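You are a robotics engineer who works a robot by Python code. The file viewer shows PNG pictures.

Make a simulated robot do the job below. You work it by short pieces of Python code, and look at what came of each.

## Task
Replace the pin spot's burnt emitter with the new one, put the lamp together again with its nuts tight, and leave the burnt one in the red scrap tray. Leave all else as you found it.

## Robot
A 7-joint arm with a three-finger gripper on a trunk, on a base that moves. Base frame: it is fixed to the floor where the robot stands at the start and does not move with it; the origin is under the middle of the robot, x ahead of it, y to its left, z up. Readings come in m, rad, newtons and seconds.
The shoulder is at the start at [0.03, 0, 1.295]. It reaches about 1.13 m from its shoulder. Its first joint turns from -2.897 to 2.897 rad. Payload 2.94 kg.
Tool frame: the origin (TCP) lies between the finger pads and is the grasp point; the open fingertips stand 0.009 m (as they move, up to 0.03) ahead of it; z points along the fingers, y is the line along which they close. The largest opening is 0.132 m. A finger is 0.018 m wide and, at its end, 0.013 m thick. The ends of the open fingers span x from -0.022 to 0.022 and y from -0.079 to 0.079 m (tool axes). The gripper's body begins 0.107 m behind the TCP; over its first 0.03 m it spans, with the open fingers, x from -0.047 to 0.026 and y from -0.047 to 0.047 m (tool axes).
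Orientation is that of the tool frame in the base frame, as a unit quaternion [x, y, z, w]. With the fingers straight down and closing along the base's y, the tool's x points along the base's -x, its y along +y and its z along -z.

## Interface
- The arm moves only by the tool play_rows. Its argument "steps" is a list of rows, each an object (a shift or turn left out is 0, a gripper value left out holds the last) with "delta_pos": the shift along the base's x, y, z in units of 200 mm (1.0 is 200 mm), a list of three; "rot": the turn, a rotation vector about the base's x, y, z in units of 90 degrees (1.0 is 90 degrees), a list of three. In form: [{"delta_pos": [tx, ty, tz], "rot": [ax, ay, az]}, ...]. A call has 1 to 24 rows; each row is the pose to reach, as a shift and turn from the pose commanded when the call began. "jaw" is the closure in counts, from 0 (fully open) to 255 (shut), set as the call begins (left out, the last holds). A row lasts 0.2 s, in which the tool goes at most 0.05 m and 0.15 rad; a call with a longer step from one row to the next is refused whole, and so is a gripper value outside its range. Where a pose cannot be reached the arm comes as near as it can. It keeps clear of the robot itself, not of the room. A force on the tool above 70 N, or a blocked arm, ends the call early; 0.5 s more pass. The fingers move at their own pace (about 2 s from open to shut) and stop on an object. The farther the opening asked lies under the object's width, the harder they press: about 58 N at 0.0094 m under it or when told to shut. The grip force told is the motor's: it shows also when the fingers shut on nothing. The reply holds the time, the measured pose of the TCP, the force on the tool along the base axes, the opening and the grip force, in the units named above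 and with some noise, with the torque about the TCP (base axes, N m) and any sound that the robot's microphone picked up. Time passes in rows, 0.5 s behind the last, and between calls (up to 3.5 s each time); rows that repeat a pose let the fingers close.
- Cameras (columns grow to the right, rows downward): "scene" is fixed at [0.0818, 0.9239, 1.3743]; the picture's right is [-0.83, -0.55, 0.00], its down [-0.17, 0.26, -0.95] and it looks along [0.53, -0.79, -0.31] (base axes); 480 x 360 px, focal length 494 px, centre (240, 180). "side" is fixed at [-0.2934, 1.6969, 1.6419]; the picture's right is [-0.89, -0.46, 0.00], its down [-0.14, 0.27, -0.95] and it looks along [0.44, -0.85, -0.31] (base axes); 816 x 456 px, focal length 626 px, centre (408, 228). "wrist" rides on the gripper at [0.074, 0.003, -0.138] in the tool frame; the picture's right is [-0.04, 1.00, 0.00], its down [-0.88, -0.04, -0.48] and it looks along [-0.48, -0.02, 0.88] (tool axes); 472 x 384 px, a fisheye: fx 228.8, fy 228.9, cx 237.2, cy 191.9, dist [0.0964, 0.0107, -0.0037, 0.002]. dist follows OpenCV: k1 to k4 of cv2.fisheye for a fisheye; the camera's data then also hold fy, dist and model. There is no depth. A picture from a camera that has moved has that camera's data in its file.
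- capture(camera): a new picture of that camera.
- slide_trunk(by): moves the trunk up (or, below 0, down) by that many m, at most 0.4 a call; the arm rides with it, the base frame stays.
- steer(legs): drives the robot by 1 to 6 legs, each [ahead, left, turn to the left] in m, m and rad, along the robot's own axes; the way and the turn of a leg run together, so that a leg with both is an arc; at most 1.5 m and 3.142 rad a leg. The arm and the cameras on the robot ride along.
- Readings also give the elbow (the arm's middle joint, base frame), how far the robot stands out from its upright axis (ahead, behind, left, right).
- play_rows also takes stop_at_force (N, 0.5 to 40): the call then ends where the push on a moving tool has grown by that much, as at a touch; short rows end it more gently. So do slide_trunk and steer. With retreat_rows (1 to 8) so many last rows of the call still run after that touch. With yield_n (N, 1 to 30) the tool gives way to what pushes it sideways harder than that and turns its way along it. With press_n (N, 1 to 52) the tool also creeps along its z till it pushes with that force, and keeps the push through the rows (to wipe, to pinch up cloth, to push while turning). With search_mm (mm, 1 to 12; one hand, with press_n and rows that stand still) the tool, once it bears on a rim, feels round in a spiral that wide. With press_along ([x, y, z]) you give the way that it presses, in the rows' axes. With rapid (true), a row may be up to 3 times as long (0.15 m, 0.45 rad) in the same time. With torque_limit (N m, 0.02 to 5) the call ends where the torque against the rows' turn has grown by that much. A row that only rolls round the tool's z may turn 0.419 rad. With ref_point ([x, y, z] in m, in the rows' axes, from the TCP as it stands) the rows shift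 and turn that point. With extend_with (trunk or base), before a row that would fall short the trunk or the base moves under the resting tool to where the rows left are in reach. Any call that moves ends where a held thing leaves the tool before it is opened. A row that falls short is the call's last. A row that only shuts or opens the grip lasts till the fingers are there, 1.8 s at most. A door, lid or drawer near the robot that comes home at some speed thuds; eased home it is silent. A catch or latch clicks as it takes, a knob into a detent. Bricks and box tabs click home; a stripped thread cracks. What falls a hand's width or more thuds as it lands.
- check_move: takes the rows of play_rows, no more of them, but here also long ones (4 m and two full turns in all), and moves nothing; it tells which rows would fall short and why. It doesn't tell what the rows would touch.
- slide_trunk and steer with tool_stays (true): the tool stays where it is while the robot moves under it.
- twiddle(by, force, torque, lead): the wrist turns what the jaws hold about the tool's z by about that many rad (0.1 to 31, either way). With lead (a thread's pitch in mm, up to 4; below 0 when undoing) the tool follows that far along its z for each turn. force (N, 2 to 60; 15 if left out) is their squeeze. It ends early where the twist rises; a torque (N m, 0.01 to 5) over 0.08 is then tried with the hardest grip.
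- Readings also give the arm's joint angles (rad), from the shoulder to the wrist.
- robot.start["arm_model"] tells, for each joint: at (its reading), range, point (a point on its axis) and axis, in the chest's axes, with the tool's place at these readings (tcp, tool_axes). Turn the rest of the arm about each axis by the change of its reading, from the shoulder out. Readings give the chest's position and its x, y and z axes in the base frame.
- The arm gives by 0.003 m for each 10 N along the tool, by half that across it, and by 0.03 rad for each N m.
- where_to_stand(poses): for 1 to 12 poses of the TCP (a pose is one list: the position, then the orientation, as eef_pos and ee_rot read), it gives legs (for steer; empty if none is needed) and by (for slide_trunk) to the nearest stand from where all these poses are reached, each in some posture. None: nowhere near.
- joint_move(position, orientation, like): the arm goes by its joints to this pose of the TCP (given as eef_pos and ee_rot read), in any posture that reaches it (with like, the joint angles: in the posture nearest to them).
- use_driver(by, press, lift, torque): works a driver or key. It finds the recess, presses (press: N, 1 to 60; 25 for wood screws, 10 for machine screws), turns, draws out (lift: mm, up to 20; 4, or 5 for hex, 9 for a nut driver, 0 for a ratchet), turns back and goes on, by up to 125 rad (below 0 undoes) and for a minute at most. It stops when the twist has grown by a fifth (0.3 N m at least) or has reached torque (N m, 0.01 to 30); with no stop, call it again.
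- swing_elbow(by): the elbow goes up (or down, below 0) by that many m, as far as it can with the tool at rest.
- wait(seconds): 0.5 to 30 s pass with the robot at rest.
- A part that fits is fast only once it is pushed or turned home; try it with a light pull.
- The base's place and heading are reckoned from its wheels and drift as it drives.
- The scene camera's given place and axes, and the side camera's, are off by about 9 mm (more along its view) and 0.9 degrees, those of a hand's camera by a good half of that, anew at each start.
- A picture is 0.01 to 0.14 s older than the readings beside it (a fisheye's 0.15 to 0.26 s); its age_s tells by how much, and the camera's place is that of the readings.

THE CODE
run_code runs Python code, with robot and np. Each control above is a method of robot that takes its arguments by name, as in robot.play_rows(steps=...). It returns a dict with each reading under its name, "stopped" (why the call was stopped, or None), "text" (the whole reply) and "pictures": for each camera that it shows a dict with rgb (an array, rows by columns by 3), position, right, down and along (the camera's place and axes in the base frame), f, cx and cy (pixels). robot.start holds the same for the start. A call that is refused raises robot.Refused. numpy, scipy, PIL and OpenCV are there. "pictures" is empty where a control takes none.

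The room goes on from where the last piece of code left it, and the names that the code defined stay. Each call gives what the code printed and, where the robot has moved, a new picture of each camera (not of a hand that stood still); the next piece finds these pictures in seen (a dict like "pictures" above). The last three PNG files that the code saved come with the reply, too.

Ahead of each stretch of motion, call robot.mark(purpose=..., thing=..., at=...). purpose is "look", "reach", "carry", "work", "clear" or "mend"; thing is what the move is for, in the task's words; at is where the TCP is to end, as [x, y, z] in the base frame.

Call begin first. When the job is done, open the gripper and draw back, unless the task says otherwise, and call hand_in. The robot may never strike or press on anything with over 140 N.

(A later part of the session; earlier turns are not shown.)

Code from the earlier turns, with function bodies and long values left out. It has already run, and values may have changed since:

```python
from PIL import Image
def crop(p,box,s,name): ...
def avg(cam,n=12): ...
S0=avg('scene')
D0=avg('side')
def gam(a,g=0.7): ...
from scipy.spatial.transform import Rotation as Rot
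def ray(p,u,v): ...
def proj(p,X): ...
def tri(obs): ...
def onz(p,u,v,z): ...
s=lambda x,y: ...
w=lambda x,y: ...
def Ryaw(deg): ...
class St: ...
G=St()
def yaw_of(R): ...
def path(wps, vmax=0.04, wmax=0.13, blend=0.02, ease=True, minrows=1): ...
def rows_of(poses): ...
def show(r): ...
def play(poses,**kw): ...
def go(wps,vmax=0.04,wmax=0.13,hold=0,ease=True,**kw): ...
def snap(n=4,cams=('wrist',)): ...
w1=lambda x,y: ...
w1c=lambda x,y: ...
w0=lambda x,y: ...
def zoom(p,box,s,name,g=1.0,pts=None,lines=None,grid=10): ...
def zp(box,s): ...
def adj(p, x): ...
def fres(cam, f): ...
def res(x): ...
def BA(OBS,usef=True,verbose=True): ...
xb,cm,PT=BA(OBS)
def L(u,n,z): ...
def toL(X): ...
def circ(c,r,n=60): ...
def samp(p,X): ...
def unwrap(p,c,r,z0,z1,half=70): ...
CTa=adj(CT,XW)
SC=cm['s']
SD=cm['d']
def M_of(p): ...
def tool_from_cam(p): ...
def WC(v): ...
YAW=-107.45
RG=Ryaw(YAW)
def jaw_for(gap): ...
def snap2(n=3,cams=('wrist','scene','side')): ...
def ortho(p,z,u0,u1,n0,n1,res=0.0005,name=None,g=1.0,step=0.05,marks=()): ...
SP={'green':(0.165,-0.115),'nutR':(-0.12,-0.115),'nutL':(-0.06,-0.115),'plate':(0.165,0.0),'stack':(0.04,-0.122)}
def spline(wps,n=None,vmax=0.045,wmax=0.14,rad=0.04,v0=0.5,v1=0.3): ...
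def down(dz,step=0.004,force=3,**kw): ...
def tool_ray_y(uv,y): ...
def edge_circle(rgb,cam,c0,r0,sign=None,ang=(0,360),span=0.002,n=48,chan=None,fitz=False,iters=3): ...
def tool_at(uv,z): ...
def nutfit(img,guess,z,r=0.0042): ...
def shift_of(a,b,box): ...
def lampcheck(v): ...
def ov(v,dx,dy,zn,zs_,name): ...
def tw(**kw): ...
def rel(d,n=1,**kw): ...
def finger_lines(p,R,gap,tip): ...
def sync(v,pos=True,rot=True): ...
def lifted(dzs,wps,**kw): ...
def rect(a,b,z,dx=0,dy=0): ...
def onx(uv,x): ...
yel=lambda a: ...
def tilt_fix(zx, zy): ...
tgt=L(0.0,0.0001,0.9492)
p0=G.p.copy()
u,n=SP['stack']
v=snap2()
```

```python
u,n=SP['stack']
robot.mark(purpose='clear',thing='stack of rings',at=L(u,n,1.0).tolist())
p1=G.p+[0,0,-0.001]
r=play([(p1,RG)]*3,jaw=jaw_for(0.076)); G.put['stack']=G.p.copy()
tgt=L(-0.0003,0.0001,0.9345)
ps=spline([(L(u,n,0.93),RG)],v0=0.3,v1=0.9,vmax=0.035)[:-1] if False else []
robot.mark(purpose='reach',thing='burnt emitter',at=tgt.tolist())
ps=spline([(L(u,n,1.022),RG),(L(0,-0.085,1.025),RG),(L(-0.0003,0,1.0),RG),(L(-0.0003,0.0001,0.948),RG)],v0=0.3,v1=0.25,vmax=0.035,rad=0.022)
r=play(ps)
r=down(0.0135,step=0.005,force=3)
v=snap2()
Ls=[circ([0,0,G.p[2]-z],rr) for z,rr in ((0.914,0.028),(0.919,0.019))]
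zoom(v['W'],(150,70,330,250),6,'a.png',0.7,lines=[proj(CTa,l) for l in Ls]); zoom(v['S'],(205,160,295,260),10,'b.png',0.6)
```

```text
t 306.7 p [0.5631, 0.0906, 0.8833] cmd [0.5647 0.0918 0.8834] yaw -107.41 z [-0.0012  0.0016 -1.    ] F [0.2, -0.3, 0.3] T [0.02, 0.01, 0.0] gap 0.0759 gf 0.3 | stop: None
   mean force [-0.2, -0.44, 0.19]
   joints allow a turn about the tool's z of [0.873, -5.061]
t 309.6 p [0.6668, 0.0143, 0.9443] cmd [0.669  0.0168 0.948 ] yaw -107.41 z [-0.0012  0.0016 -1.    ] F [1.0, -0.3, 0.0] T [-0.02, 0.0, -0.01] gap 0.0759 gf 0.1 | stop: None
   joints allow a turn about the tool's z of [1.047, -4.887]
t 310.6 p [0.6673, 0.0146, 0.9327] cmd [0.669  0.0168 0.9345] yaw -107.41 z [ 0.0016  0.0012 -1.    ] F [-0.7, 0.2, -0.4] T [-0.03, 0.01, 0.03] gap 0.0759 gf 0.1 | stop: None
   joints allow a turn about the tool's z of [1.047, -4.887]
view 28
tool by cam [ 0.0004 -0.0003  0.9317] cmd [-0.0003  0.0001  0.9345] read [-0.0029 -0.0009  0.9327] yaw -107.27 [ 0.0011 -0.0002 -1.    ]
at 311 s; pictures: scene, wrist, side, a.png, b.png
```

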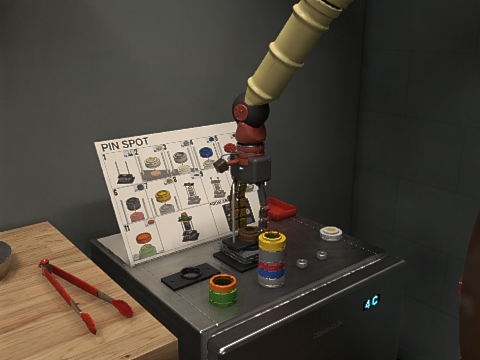

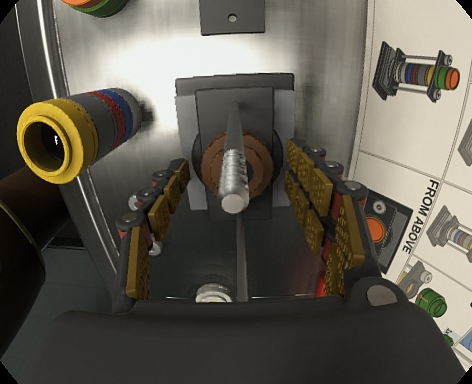

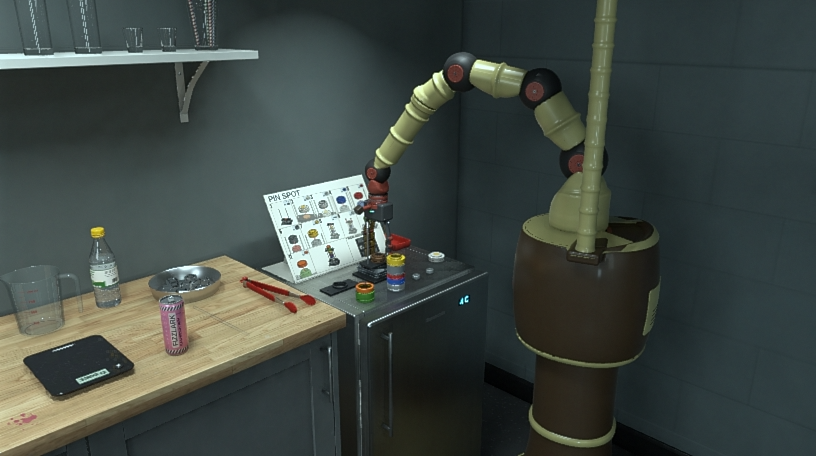

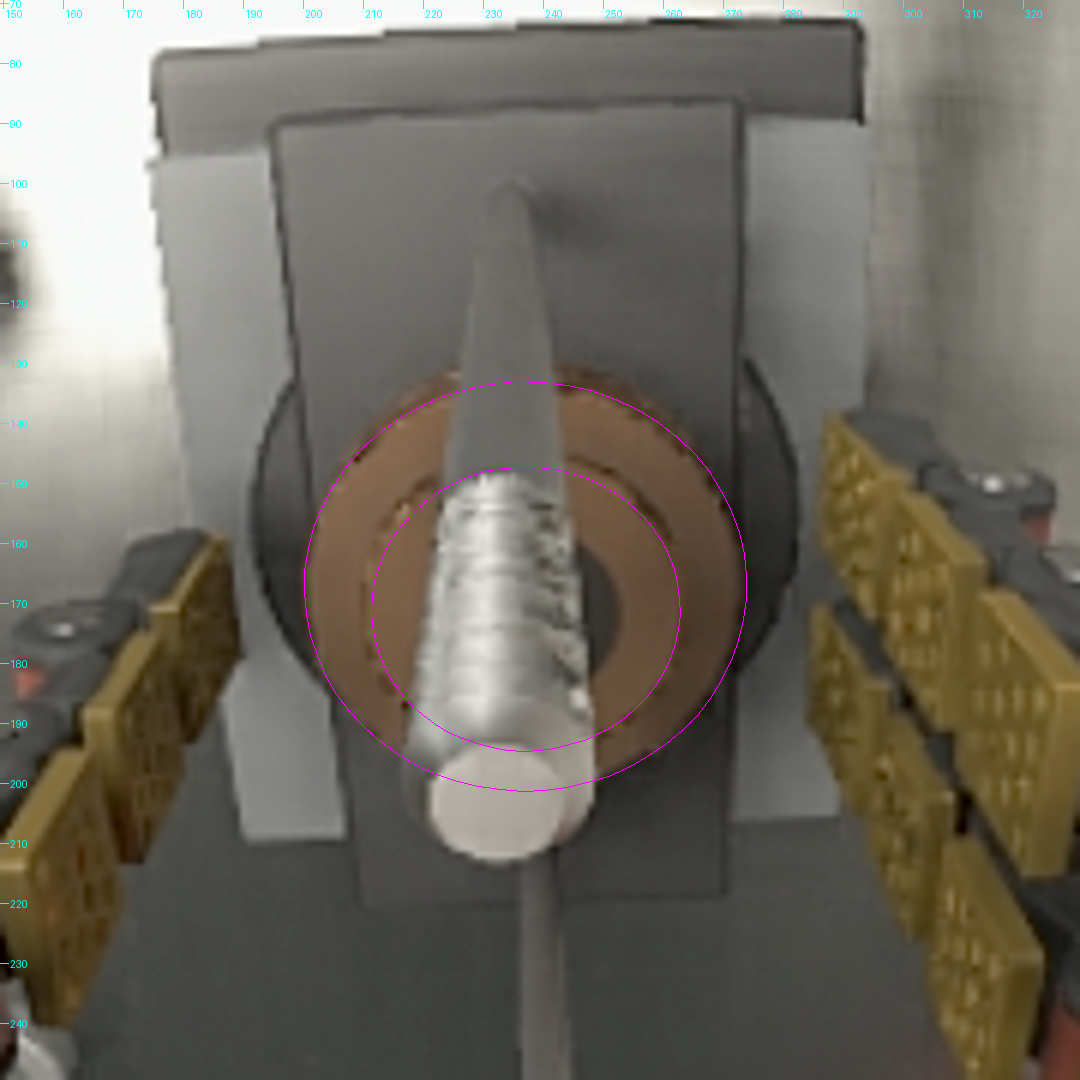

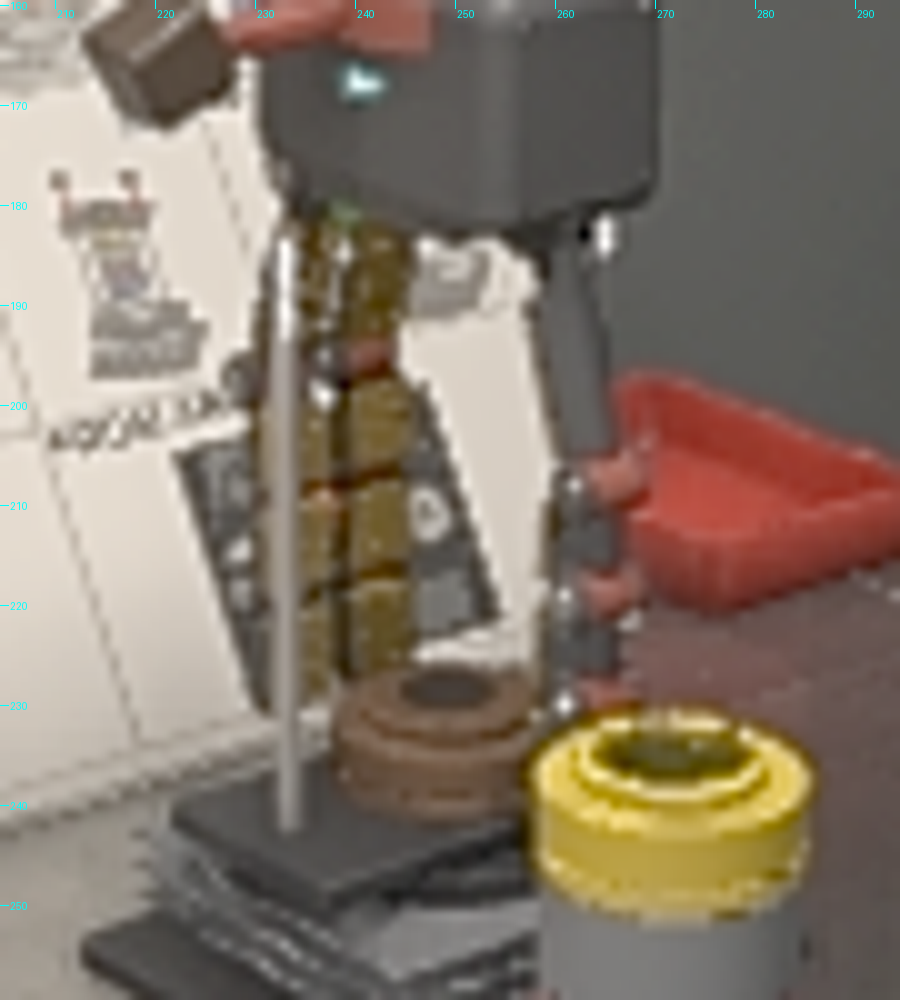

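```python
G.p=G.p+[0,0,-0.002]
r=play([(G.p,G.R)],jaw=jaw_for(0.0505))
v=snap2(); G.vemit=v; G.pick['emit']=G.p.copy()
zoom(v['W'],(150,70,330,250),6,'a.png',0.7)
robot.mark(purpose='carry',thing='burnt emitter',at=L(-0.236,0.17,0.89).tolist())
p0=G.p.copy()
r=play([(p0+[0,0,dz],RG) for dz in (0.002,0.006,0.011,0.016,0.021)],stop_at_force=20)
v=snap2()
zoom(v['W'],(150,70,330,250),6,'b.png',0.7); zoom(v['S'],(205,160,295,260),10,'c.png',0.6)
```

```text
t 312.2 p [0.6674, 0.0147, 0.9332] cmd [0.669  0.0168 0.9325] yaw -107.41 z [ 0.0012 -0.0016 -1.    ] F [1.1, 0.2, -0.9] T [-0.01, 0.01, -0.01] gap 0.0548 gf 26.9 | stop: None
   mean force [0.47, 0.09, -0.08]
   joints allow a turn about the tool's z of [1.047, -4.887]
view 29
tool by cam [0.0007 0.001  0.934 ] cmd [-0.0003  0.0001  0.9325] read [-0.0028 -0.0008  0.9332] yaw -107.30 [ 0.001  -0.0004 -1.    ]
t 313.7 p [0.667, 0.0147, 0.9542] cmd [0.669  0.0168 0.9535] yaw -107.41 z [ 0.  0. -1.] F [0.1, 0.2, -0.5] T [-0.01, 0.0, 0.03] gap 0.0548 gf 27.1 | stop: None
   joints allow a turn about the tool's z of [1.047, -4.887]
view 30
tool by cam [-0.0007 -0.0008  0.9562] cmd [-0.0003  0.0001  0.9535] read [-0.0029 -0.0012  0.9542] yaw -107.37 [-0.0001 -0.0013 -1.    ]
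at 314 s; pictures: scene, wrist, side, a.png, b.png, c.png
```

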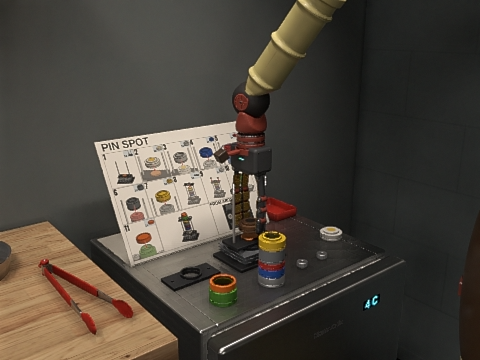

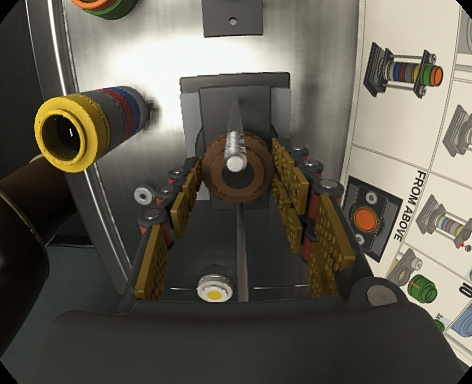

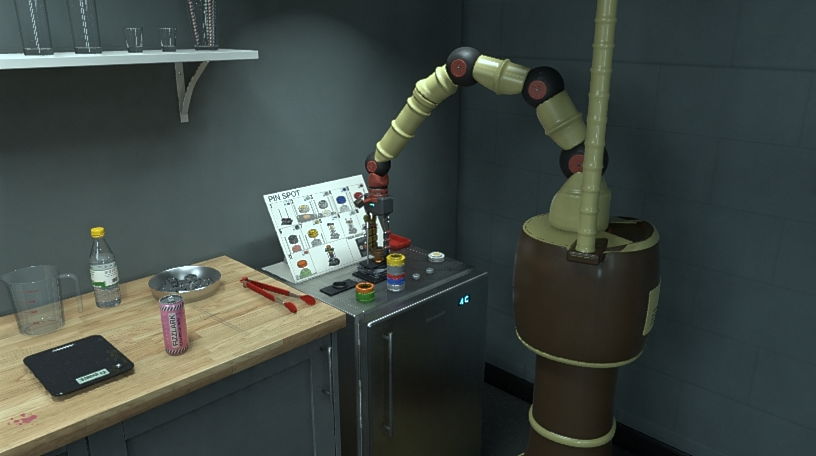

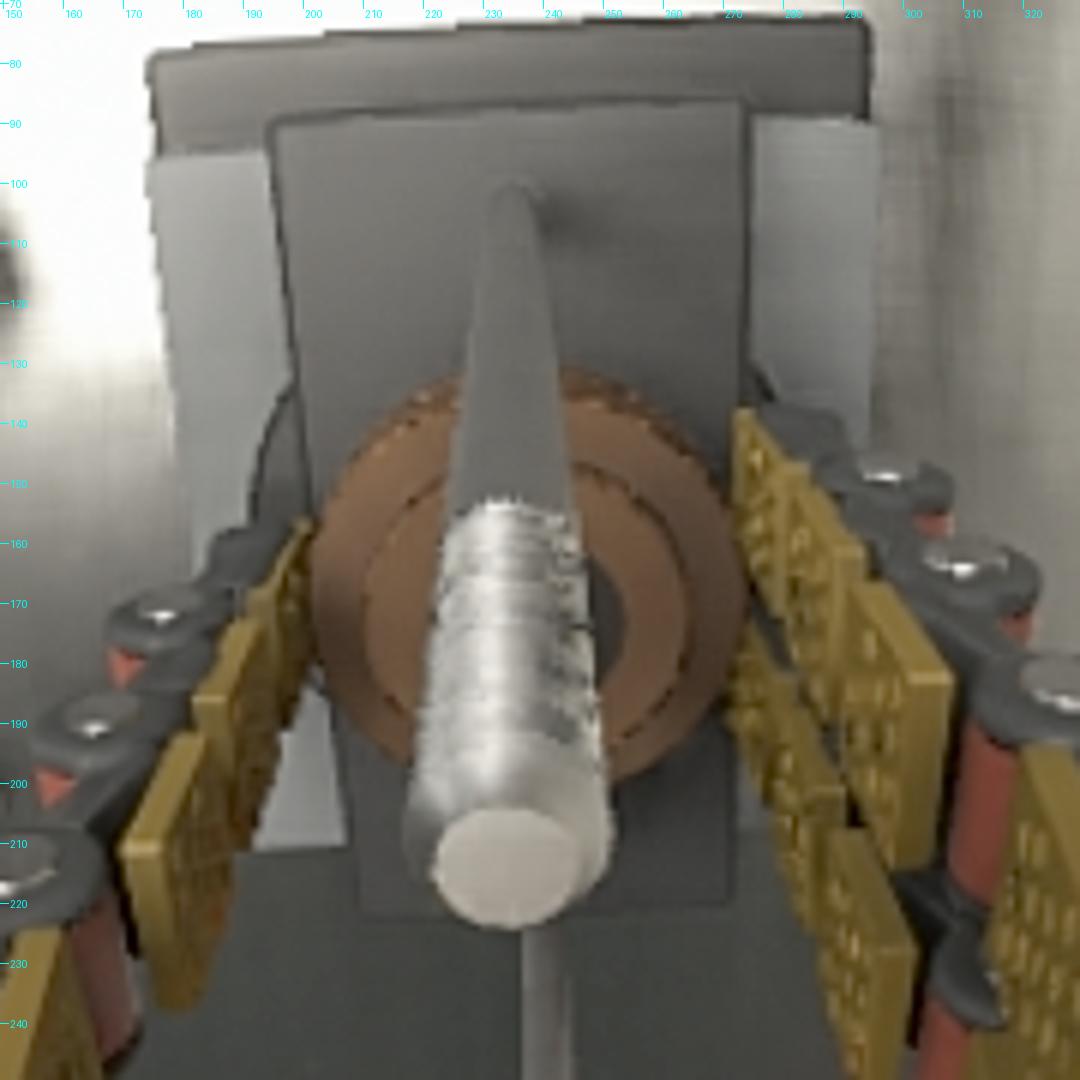

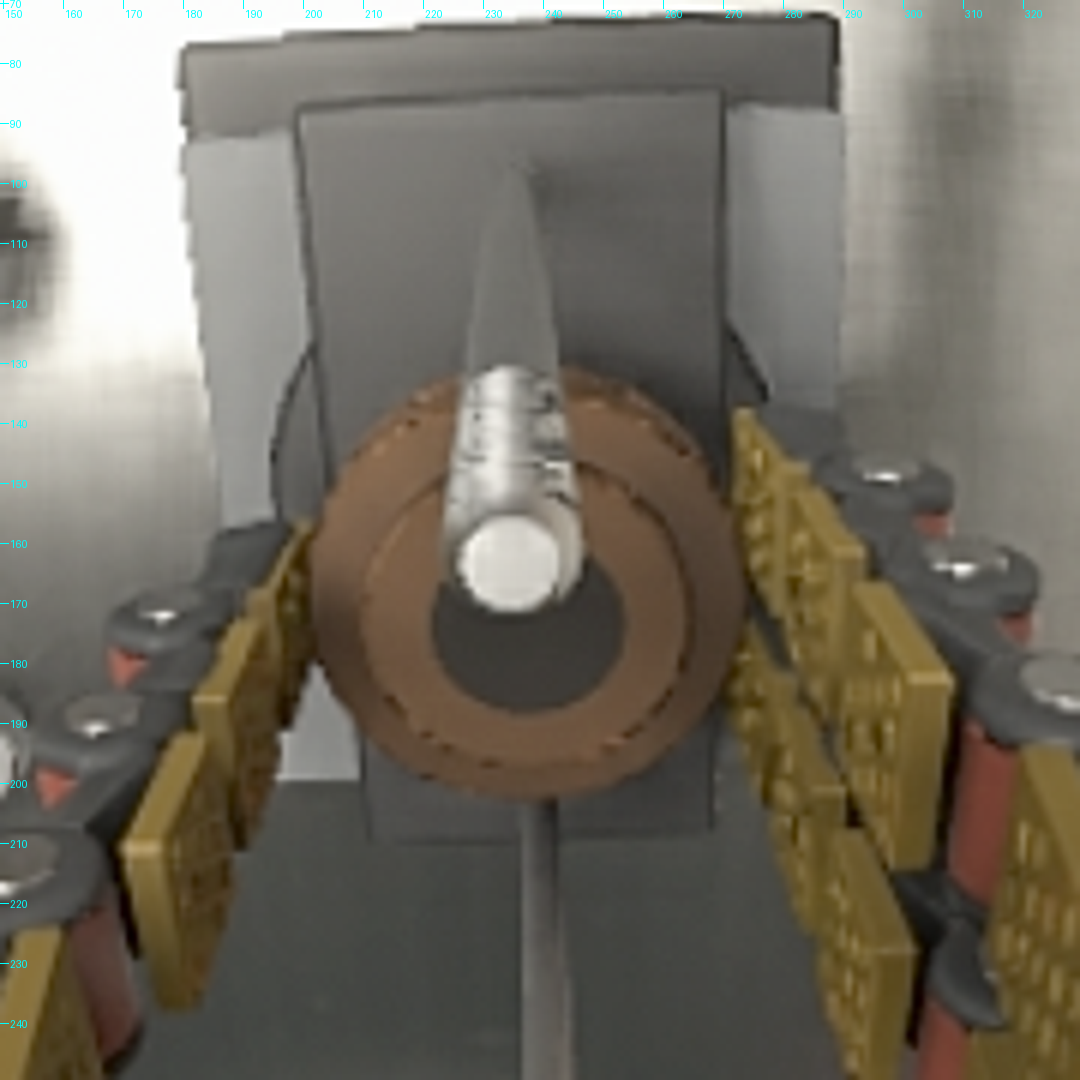

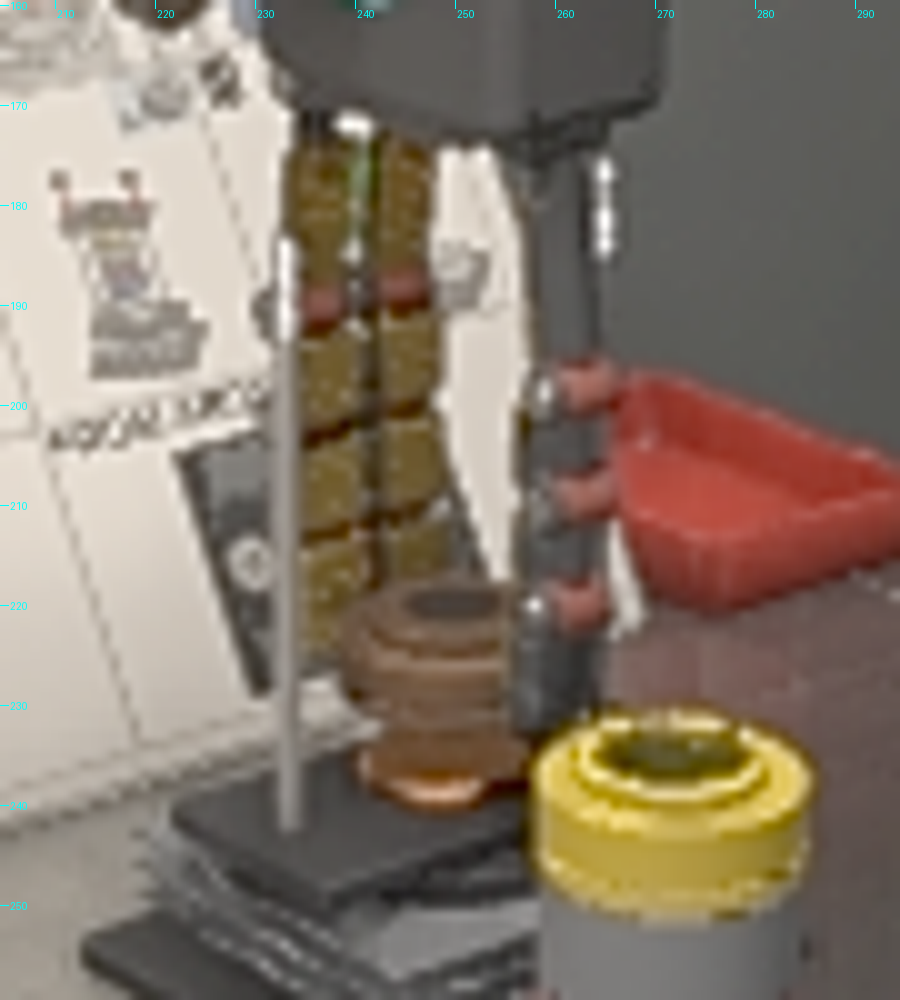

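```python
ims=[]
for z in (0.873,):
  for p in (cm[1],G.views[15]['W'],G.views[18]['W'],dict(SC,rgb=S0['rgb']),cm[0],dict(SD,rgb=D0['rgb'])):
    ims.append(ortho(p,z,-0.32,-0.14,0.08,0.28,res=0.0004,step=0.02,g=0.8))
im=Image.new('RGB',(1350,1000))
for k,x in enumerate(ims): im.paste(x,((k%3)*450,(k//3)*500))
im.save('a.png')
```

```text
at 314 s; pictures: a.png
```

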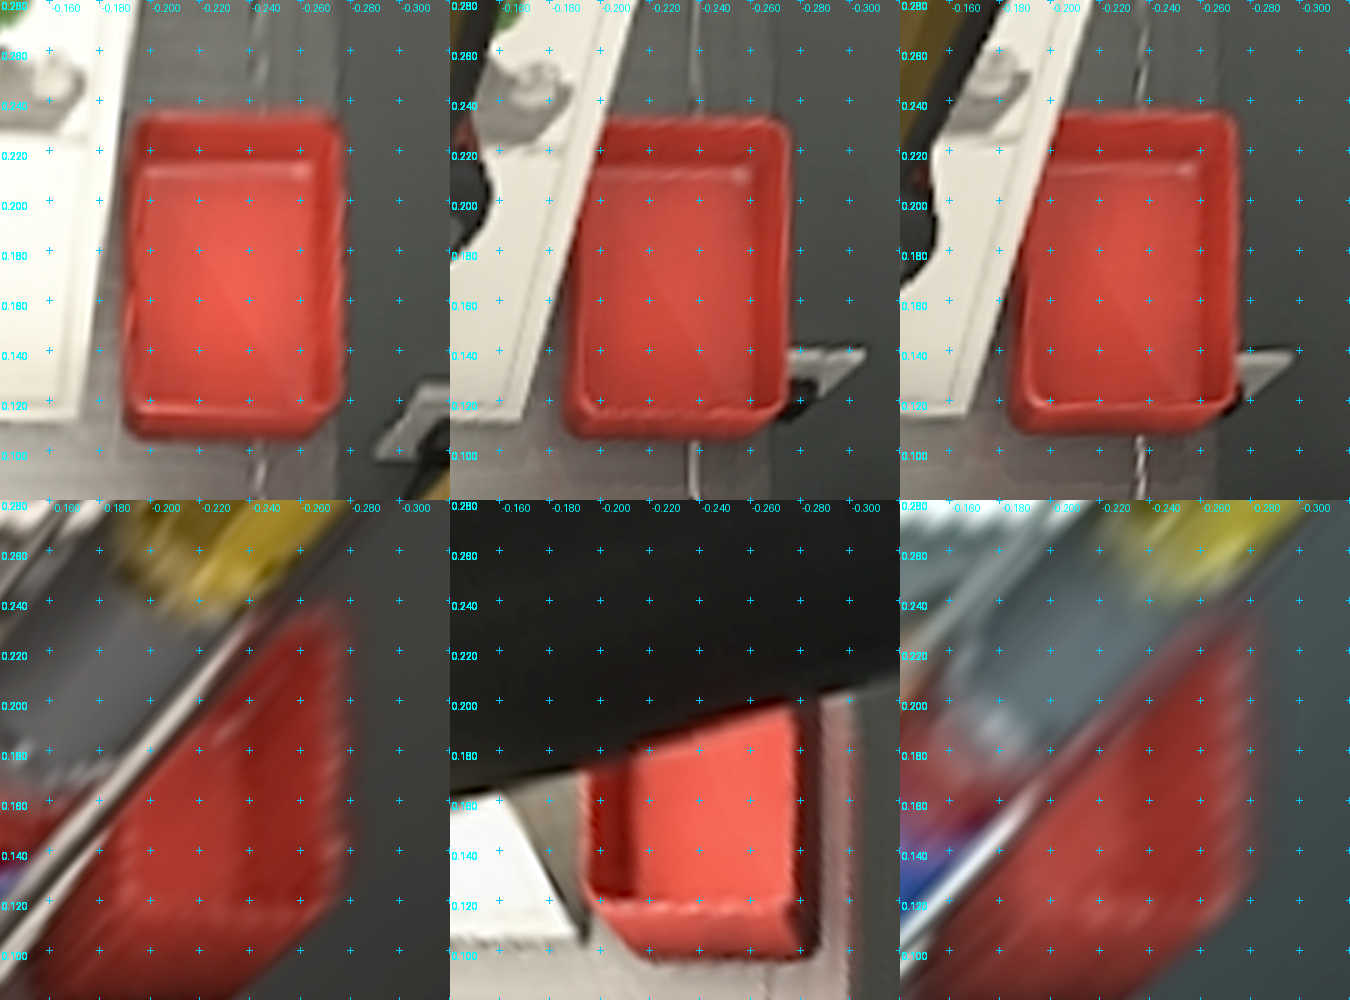

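```python
RT=Ryaw(YAW+8); TR=(-0.234,0.173)
robot.mark(purpose='carry',thing='burnt emitter',at=L(*TR,0.886).tolist())
ps=spline([(L(0,0.088,0.995),RG),(L(-0.225,0.10,1.005),RT),(L(*TR,0.985),RT),(L(*TR,0.925),RT)],vmax=0.04,v0=0.3,v1=0.15,rad=0.03)
r=play(ps+[ps[-1]])
v=snap2()
zoom(v['W'],(110,60,370,300),4,'a.png',0.7,lines=[proj(CTa,rect(0.035,0.051,G.p[2]-0.85))]); zoom(v['S'],(235,110,335,235),8,'b.png',0.6)
ortho(v['W'],0.873,-0.32,-0.14,0.08,0.28,res=0.0003,step=0.02,g=0.8,name='c.png',marks=[(*TR,0.028)])
```

```text
t 317.7 p [0.7629, -0.2587, 0.9262] cmd [ 0.7639 -0.258   0.925 ] yaw -99.57 z [ 0.0046  0.0039 -1.    ] F [0.3, -0.7, 0.1] T [-0.01, 0.03, 0.06] gap 0.0548 gf 27.0 | stop: None
   joints allow a turn about the tool's z of [1.571, -4.363]
view 31
tool by cam [-0.2334  0.1743  0.9261] cmd [-0.234  0.173  0.925] read [-0.2349  0.1723  0.9262] yaw -99.46 [ 0.0041  0.0029 -1.    ]
at 318 s; pictures: scene, wrist, side, a.png, b.png, c.png
```

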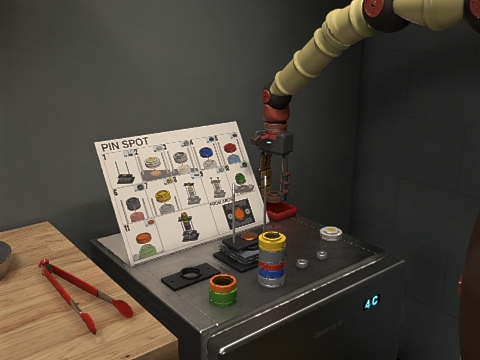

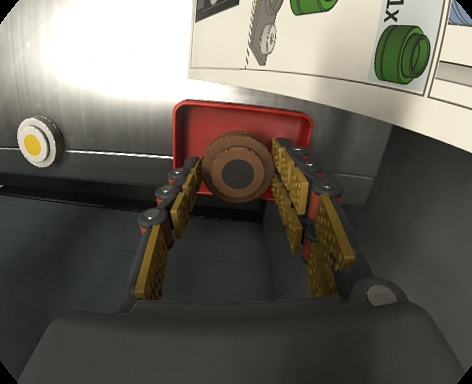

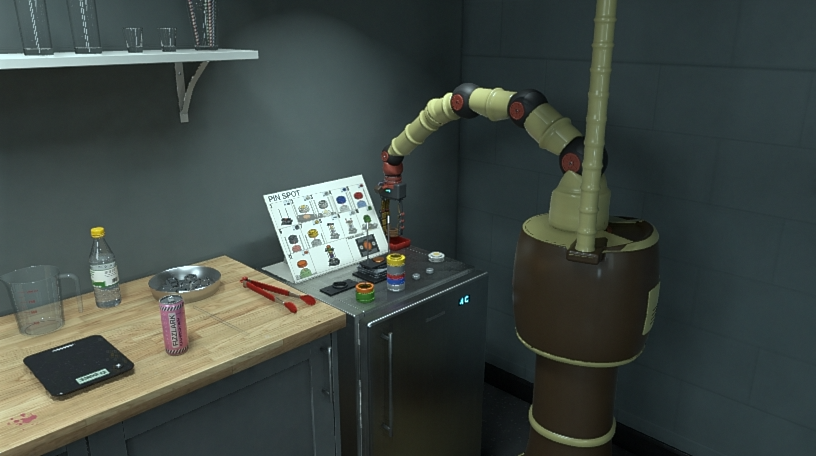

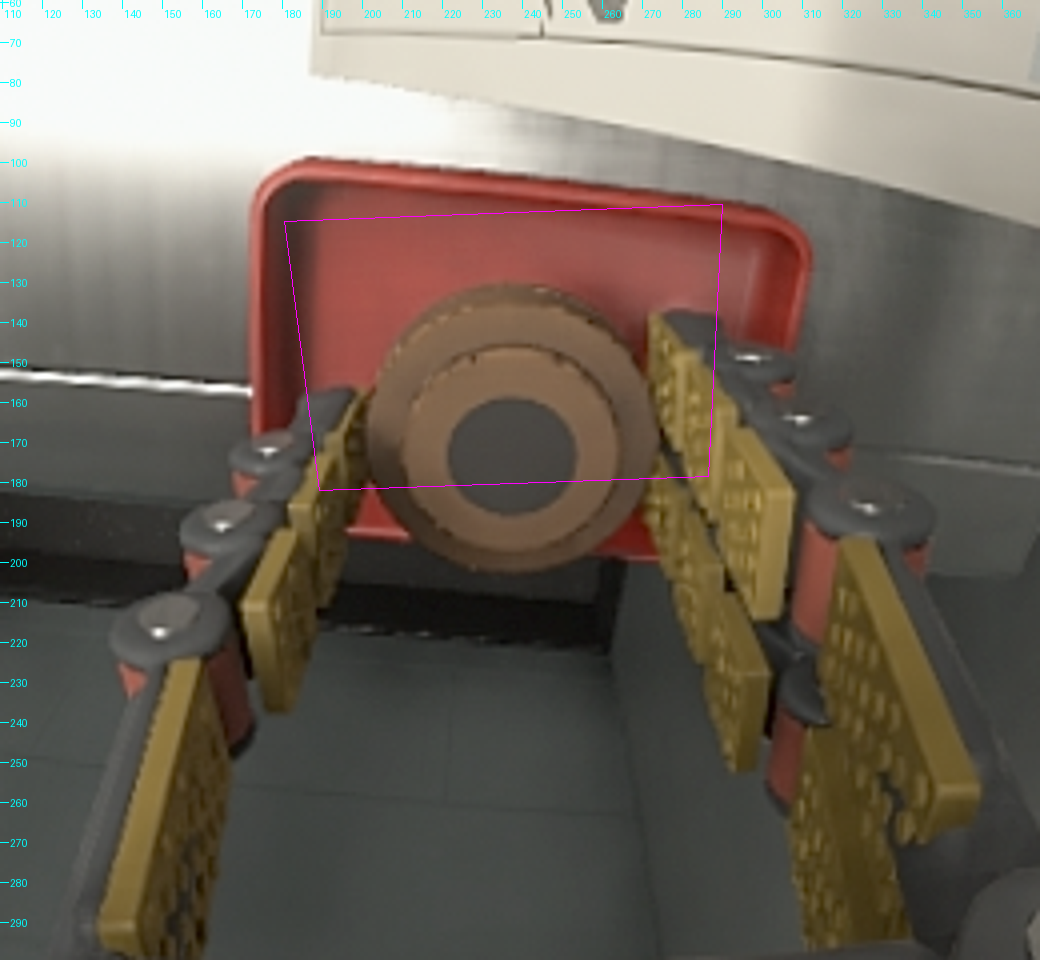

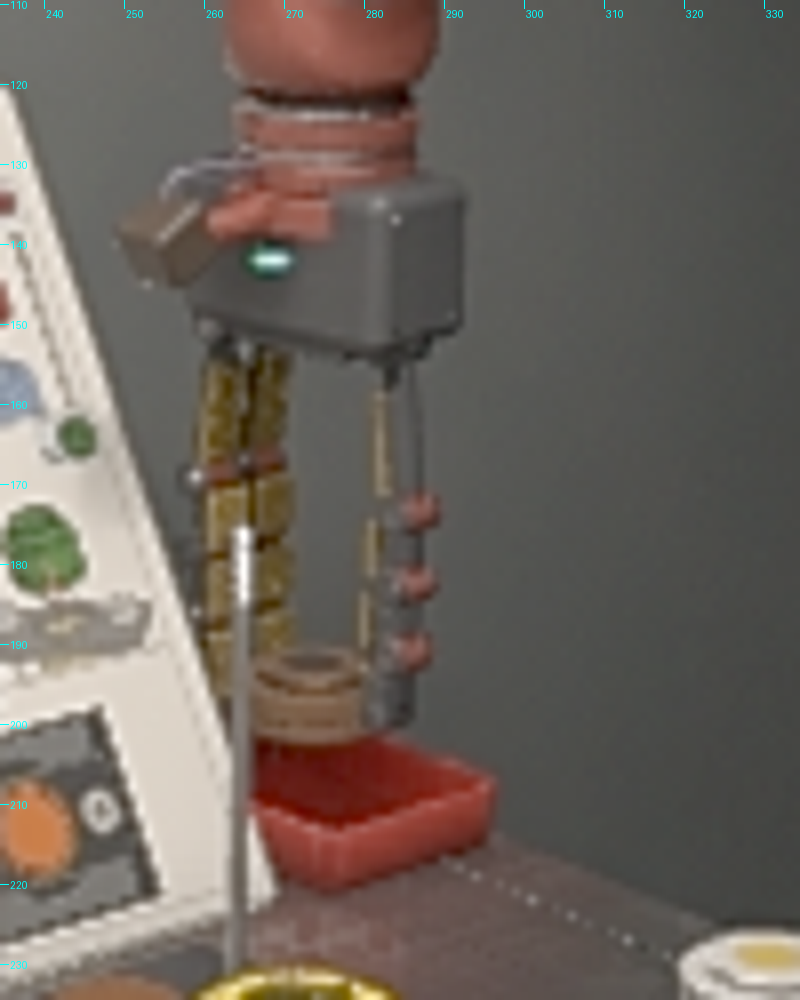

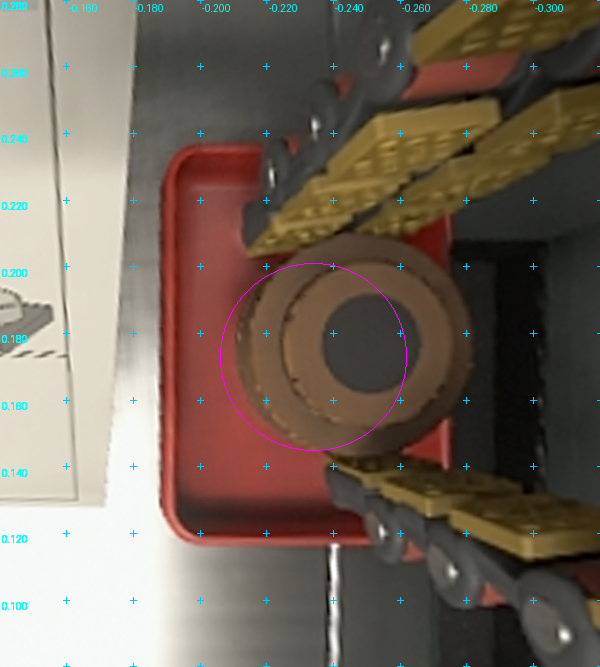

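```python
TR=(-0.233,0.1745)
r=go([(L(*TR,0.897),RT)],vmax=0.012,ease=False)
r=down(0.018,force=3)
v=snap2()
zoom(v['W'],(110,60,370,300),4,'a.png',0.7); zoom(v['S'],(235,110,335,235),8,'b.png',0.6)
```

```text
t 318.6 p [0.7646, -0.2599, 0.8979] cmd [ 0.7656 -0.2575  0.897 ] yaw -99.57 z [ 0.0018  0.0041 -1.    ] F [-0.1, -0.1, -0.2] T [0.01, 0.0, 0.02] gap 0.0548 gf 27.0 | stop: None
   joints allow a turn about the tool's z of [1.571, -4.363]
t 320.1 p [0.7638, -0.2588, 0.8866] cmd [ 0.7638 -0.2588  0.8866] yaw -99.57 z [ 0.0046  0.0039 -1.    ] F [0.7, 0.0, 0.2] T [-0.02, -0.03, 0.0] gap 0.0548 gf 26.8 | stop: stopped in row 5: the force on the tool changed by as much as was asked; the commanded pose now lies on the row's line, as far along as the tool got
   joints allow a turn about the tool's z of [1.571, -4.363]
   stopped in row 5 the force on the tool changed by as much as was asked; the commanded pose now lies on the row's line, as far along as the tool got
view 32
tool by cam [-0.2332  0.1736  0.8868] cmd [-0.233   0.1745  0.8866] read [-0.2347  0.1732  0.8866] yaw -99.46 [ 0.0013  0.0032 -1.    ]
at 320 s; pictures: scene, wrist, side, a.png, b.png
```

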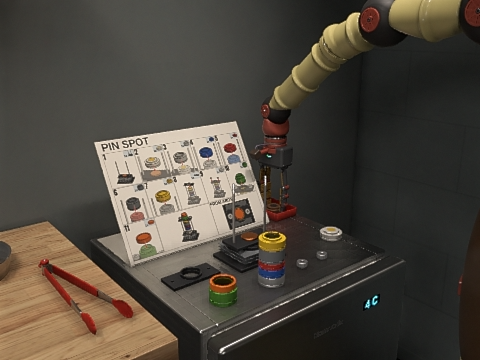

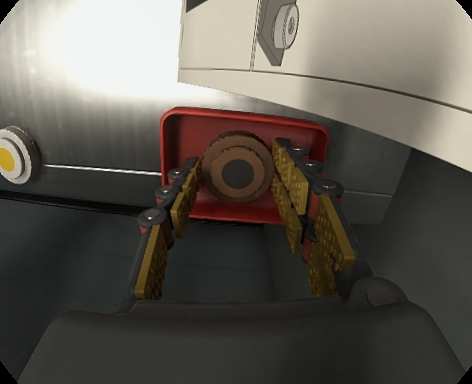

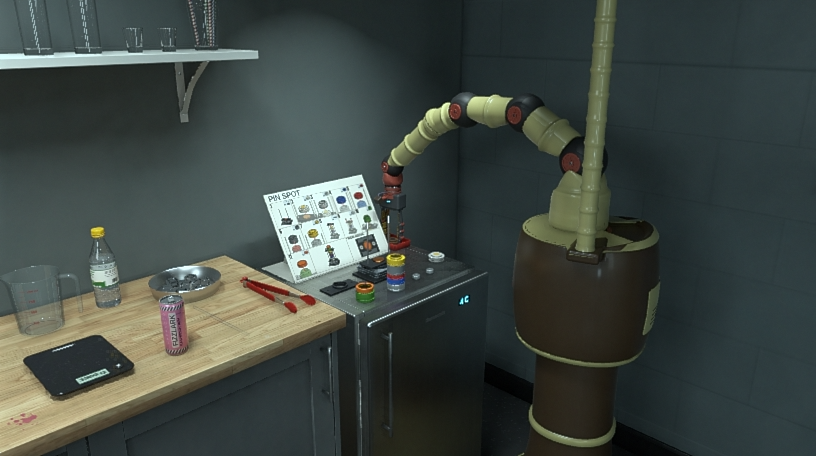

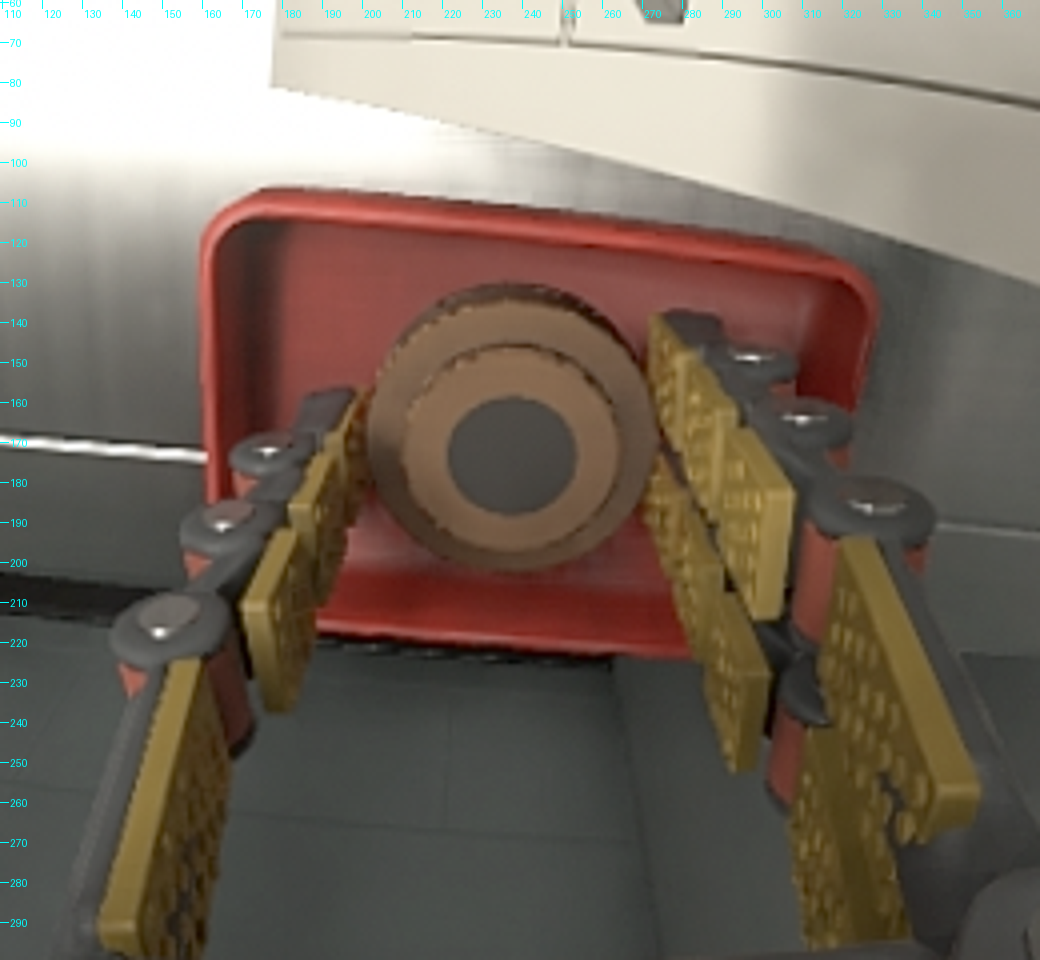

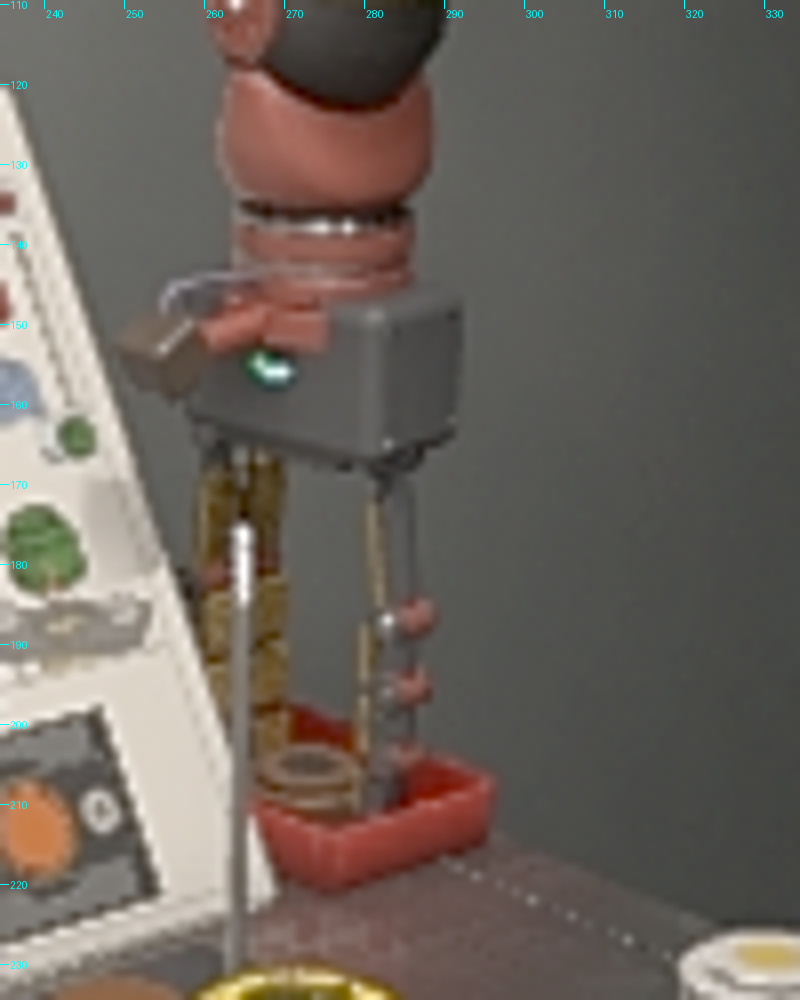

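```python
print('burnt in hand',edge_circle(v['wrist']['rgb'],CTa,[0,0,0.0135],0.0115,sign=1,chan=lambda a:a[...,0]-a[...,2]))
robot.mark(purpose='clear',thing='burnt emitter',at=L(*TR,0.94).tolist())
r=play([(G.p,G.R)],jaw=jaw_for(0.065))
E=toL(PT['emit']); tgt=L(E[0],E[1],0.905)
r=play(spline([(L(*TR,0.918),RT)],v0=0.3,v1=0.6,vmax=0.02))
robot.mark(purpose='reach',thing='new emitter',at=tgt.tolist())
ps=spline([(L(TR[0],TR[1]-0.01,0.955),RT),(L(E[0],E[1],0.955),RG),(tgt,RG)],v0=0.4,v1=0.12,rad=0.04)
r=play(ps+[ps[-1]],jaw=jaw_for(0.074))
v=snap2()
for z in (0.034,0.0355,0.037): print(edge_circle(v['wrist']['rgb'],CTa,[0,0,z],0.0115,sign=-1,span=0.004,chan=yel))
zoom(v['W'],(150,70,330,250),5,'a.png',1.0,lines=[proj(CTa,circ([0,0,0.0355],0.0115))]); zoom(v['S'],(255,170,365,260),9,'b.png',0.6)
```

```text
burnt in hand (array([-0.0006,  0.0002,  0.0135]), np.float64(0.01189444170502498), np.float64(5.4723412201663005e-05), 48)
t 321.1 p [0.764, -0.2583, 0.8864] cmd [ 0.7656 -0.2575  0.8866] yaw -99.57 z [ 0.0018  0.0041 -1.    ] F [-0.3, 0.0, 0.2] T [0.02, 0.0, -0.01] gap 0.0639 gf 0.0 | stop: None
   mean force [-0.01, 0.25, 0.51]
   joints allow a turn about the tool's z of [1.571, -4.363]
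t 322.2 p [0.7639, -0.26, 0.9193] cmd [ 0.7656 -0.2575  0.918 ] yaw -99.57 z [ 0.0046  0.0039 -1.    ] F [0.4, 0.3, 0.0] T [0.0, 0.0, -0.02] gap 0.0639 gf 0.0 | stop: None
   joints allow a turn about the tool's z of [1.571, -4.363]
t 325.1 p [0.5563, -0.1995, 0.9049] cmd [ 0.5559 -0.1969  0.905 ] yaw -107.25 z [ 0.0036  0.0052 -1.    ] F [-0.1, -0.3, 0.0] T [-0.02, 0.01, -0.01] gap 0.0742 gf 0.1 | stop: None
   joints allow a turn about the tool's z of [1.396, -4.363]
view 33
tool by cam [-0.2384 -0.0423  0.9039] cmd [-0.2381 -0.0438  0.905 ] read [-0.2404 -0.0426  0.9049] yaw -107.11 [ 0.0014  0.005  -1.    ]
(array([ 0.0012, -0.0003,  0.034 ]), np.float64(0.011694131366461193), np.float64(5.239116819590572e-05), 48)
(array([ 0.0006, -0.0003,  0.0355]), np.float64(0.01179515770006983), np.float64(5.2837888885401065e-05), 48)
(array([ 0.    , -0.0003,  0.037 ]), np.float64(0.011896141680677748), np.float64(5.323094309878963e-05), 48)
at 325 s; pictures: scene, wrist, side, a.png, b.png
```

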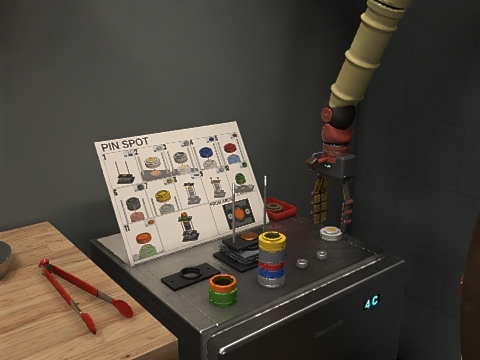

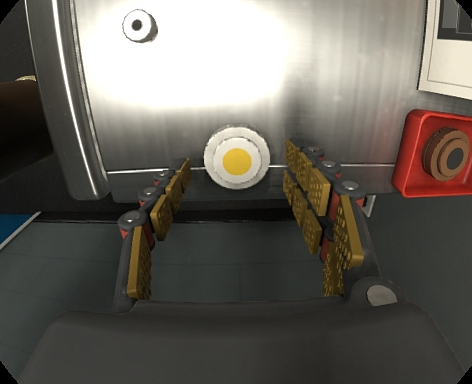

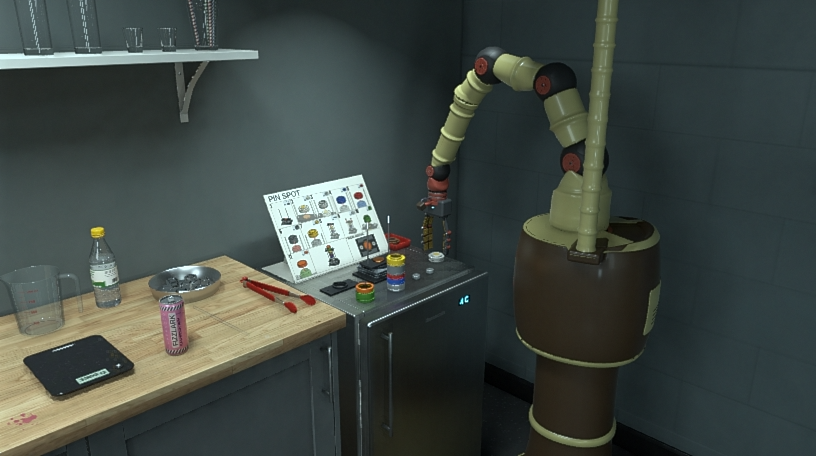

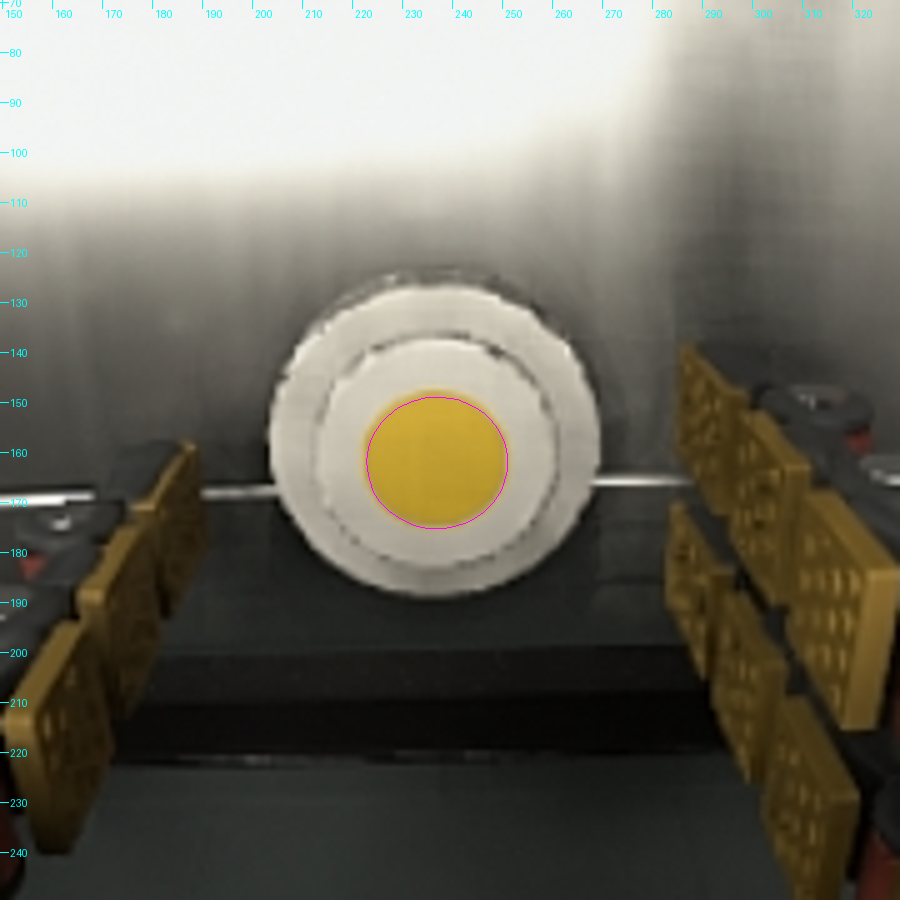

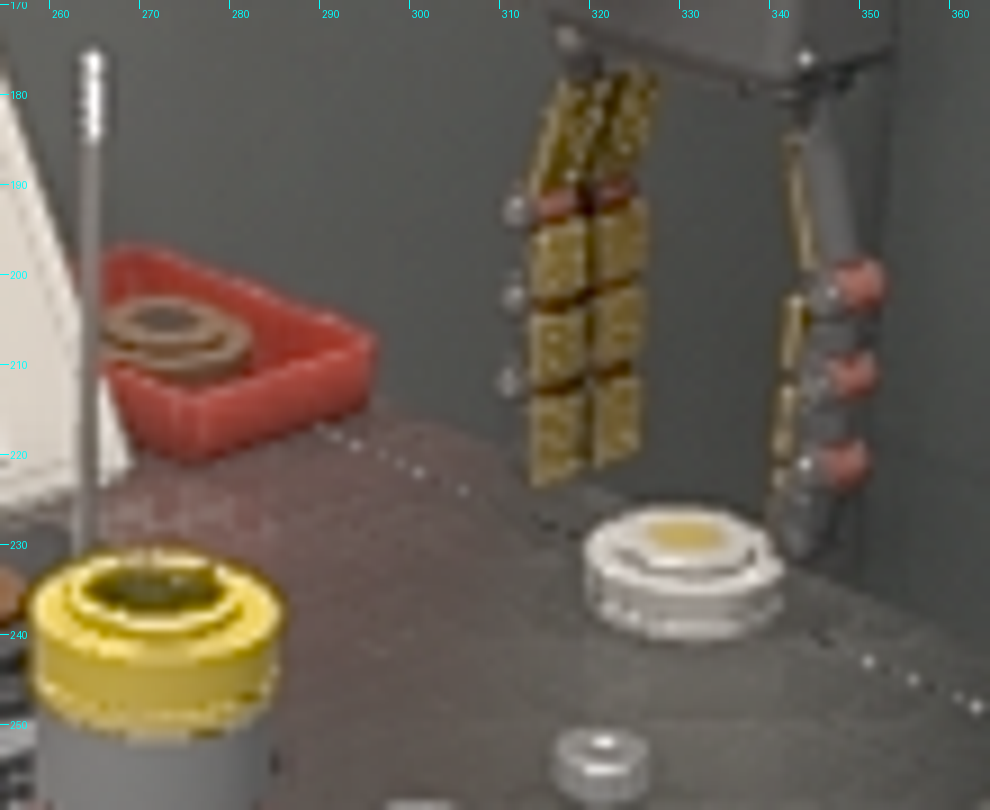

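```python
tgt=L(E[0]+0.0006,E[1]-0.0004,0.8825)
robot.mark(purpose='reach',thing='new emitter',at=tgt.tolist())
r=play([(np.r_[tgt[:2],z],RG) for z in (0.895,0.886,0.8825)])
r=play([(G.p,G.R)],jaw=jaw_for(0.0505))
v=snap2()
for z in (0.0125,0.0135): print(edge_circle(v['wrist']['rgb'],CTa,[0,0,z],0.0115,sign=-1,span=0.003,chan=yel))
zoom(v['W'],(150,70,330,250),5,'a.png',1.0,lines=[proj(CTa,circ([-0.0006,0.0002,0.0135],0.0119))]); zoom(v['S'],(285,190,365,260),10,'b.png',0.6)
```

```text
t 326.0 p [0.556, -0.1968, 0.8827] cmd [ 0.5557 -0.1962  0.8825] yaw -107.25 z [ 0.0036  0.0052 -1.    ] F [-0.4, 0.1, 0.1] T [-0.01, -0.02, -0.01] gap 0.0742 gf 0.5 | stop: None
   joints allow a turn about the tool's z of [1.396, -4.363]
t 327.2 p [0.5563, -0.1966, 0.883] cmd [ 0.5557 -0.1962  0.8825] yaw -107.25 z [ 0.0036  0.0052 -1.    ] F [1.1, 0.5, 2.4] T [0.02, -0.03, -0.05] gap 0.0553 gf 24.6 | stop: None
   mean force [0.03, 0.2, 0.18]
   joints allow a turn about the tool's z of [1.396, -4.363]
view 34
tool by cam [-0.2366 -0.0444  0.8826] cmd [-0.2375 -0.0442  0.8825] read [-0.2377 -0.0434  0.883 ] yaw -107.10 [ 0.0011  0.0032 -1.    ]
(array([-0.0014,  0.0002,  0.0125]), np.float64(0.011833422173480762), np.float64(3.435888114051815e-05), 48)
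(array([-0.0019,  0.0002,  0.0135]), np.float64(0.011911197141768332), np.float64(3.40163260254241e-05), 48)
at 327 s; pictures: scene, wrist, side, a.png, b.png
```

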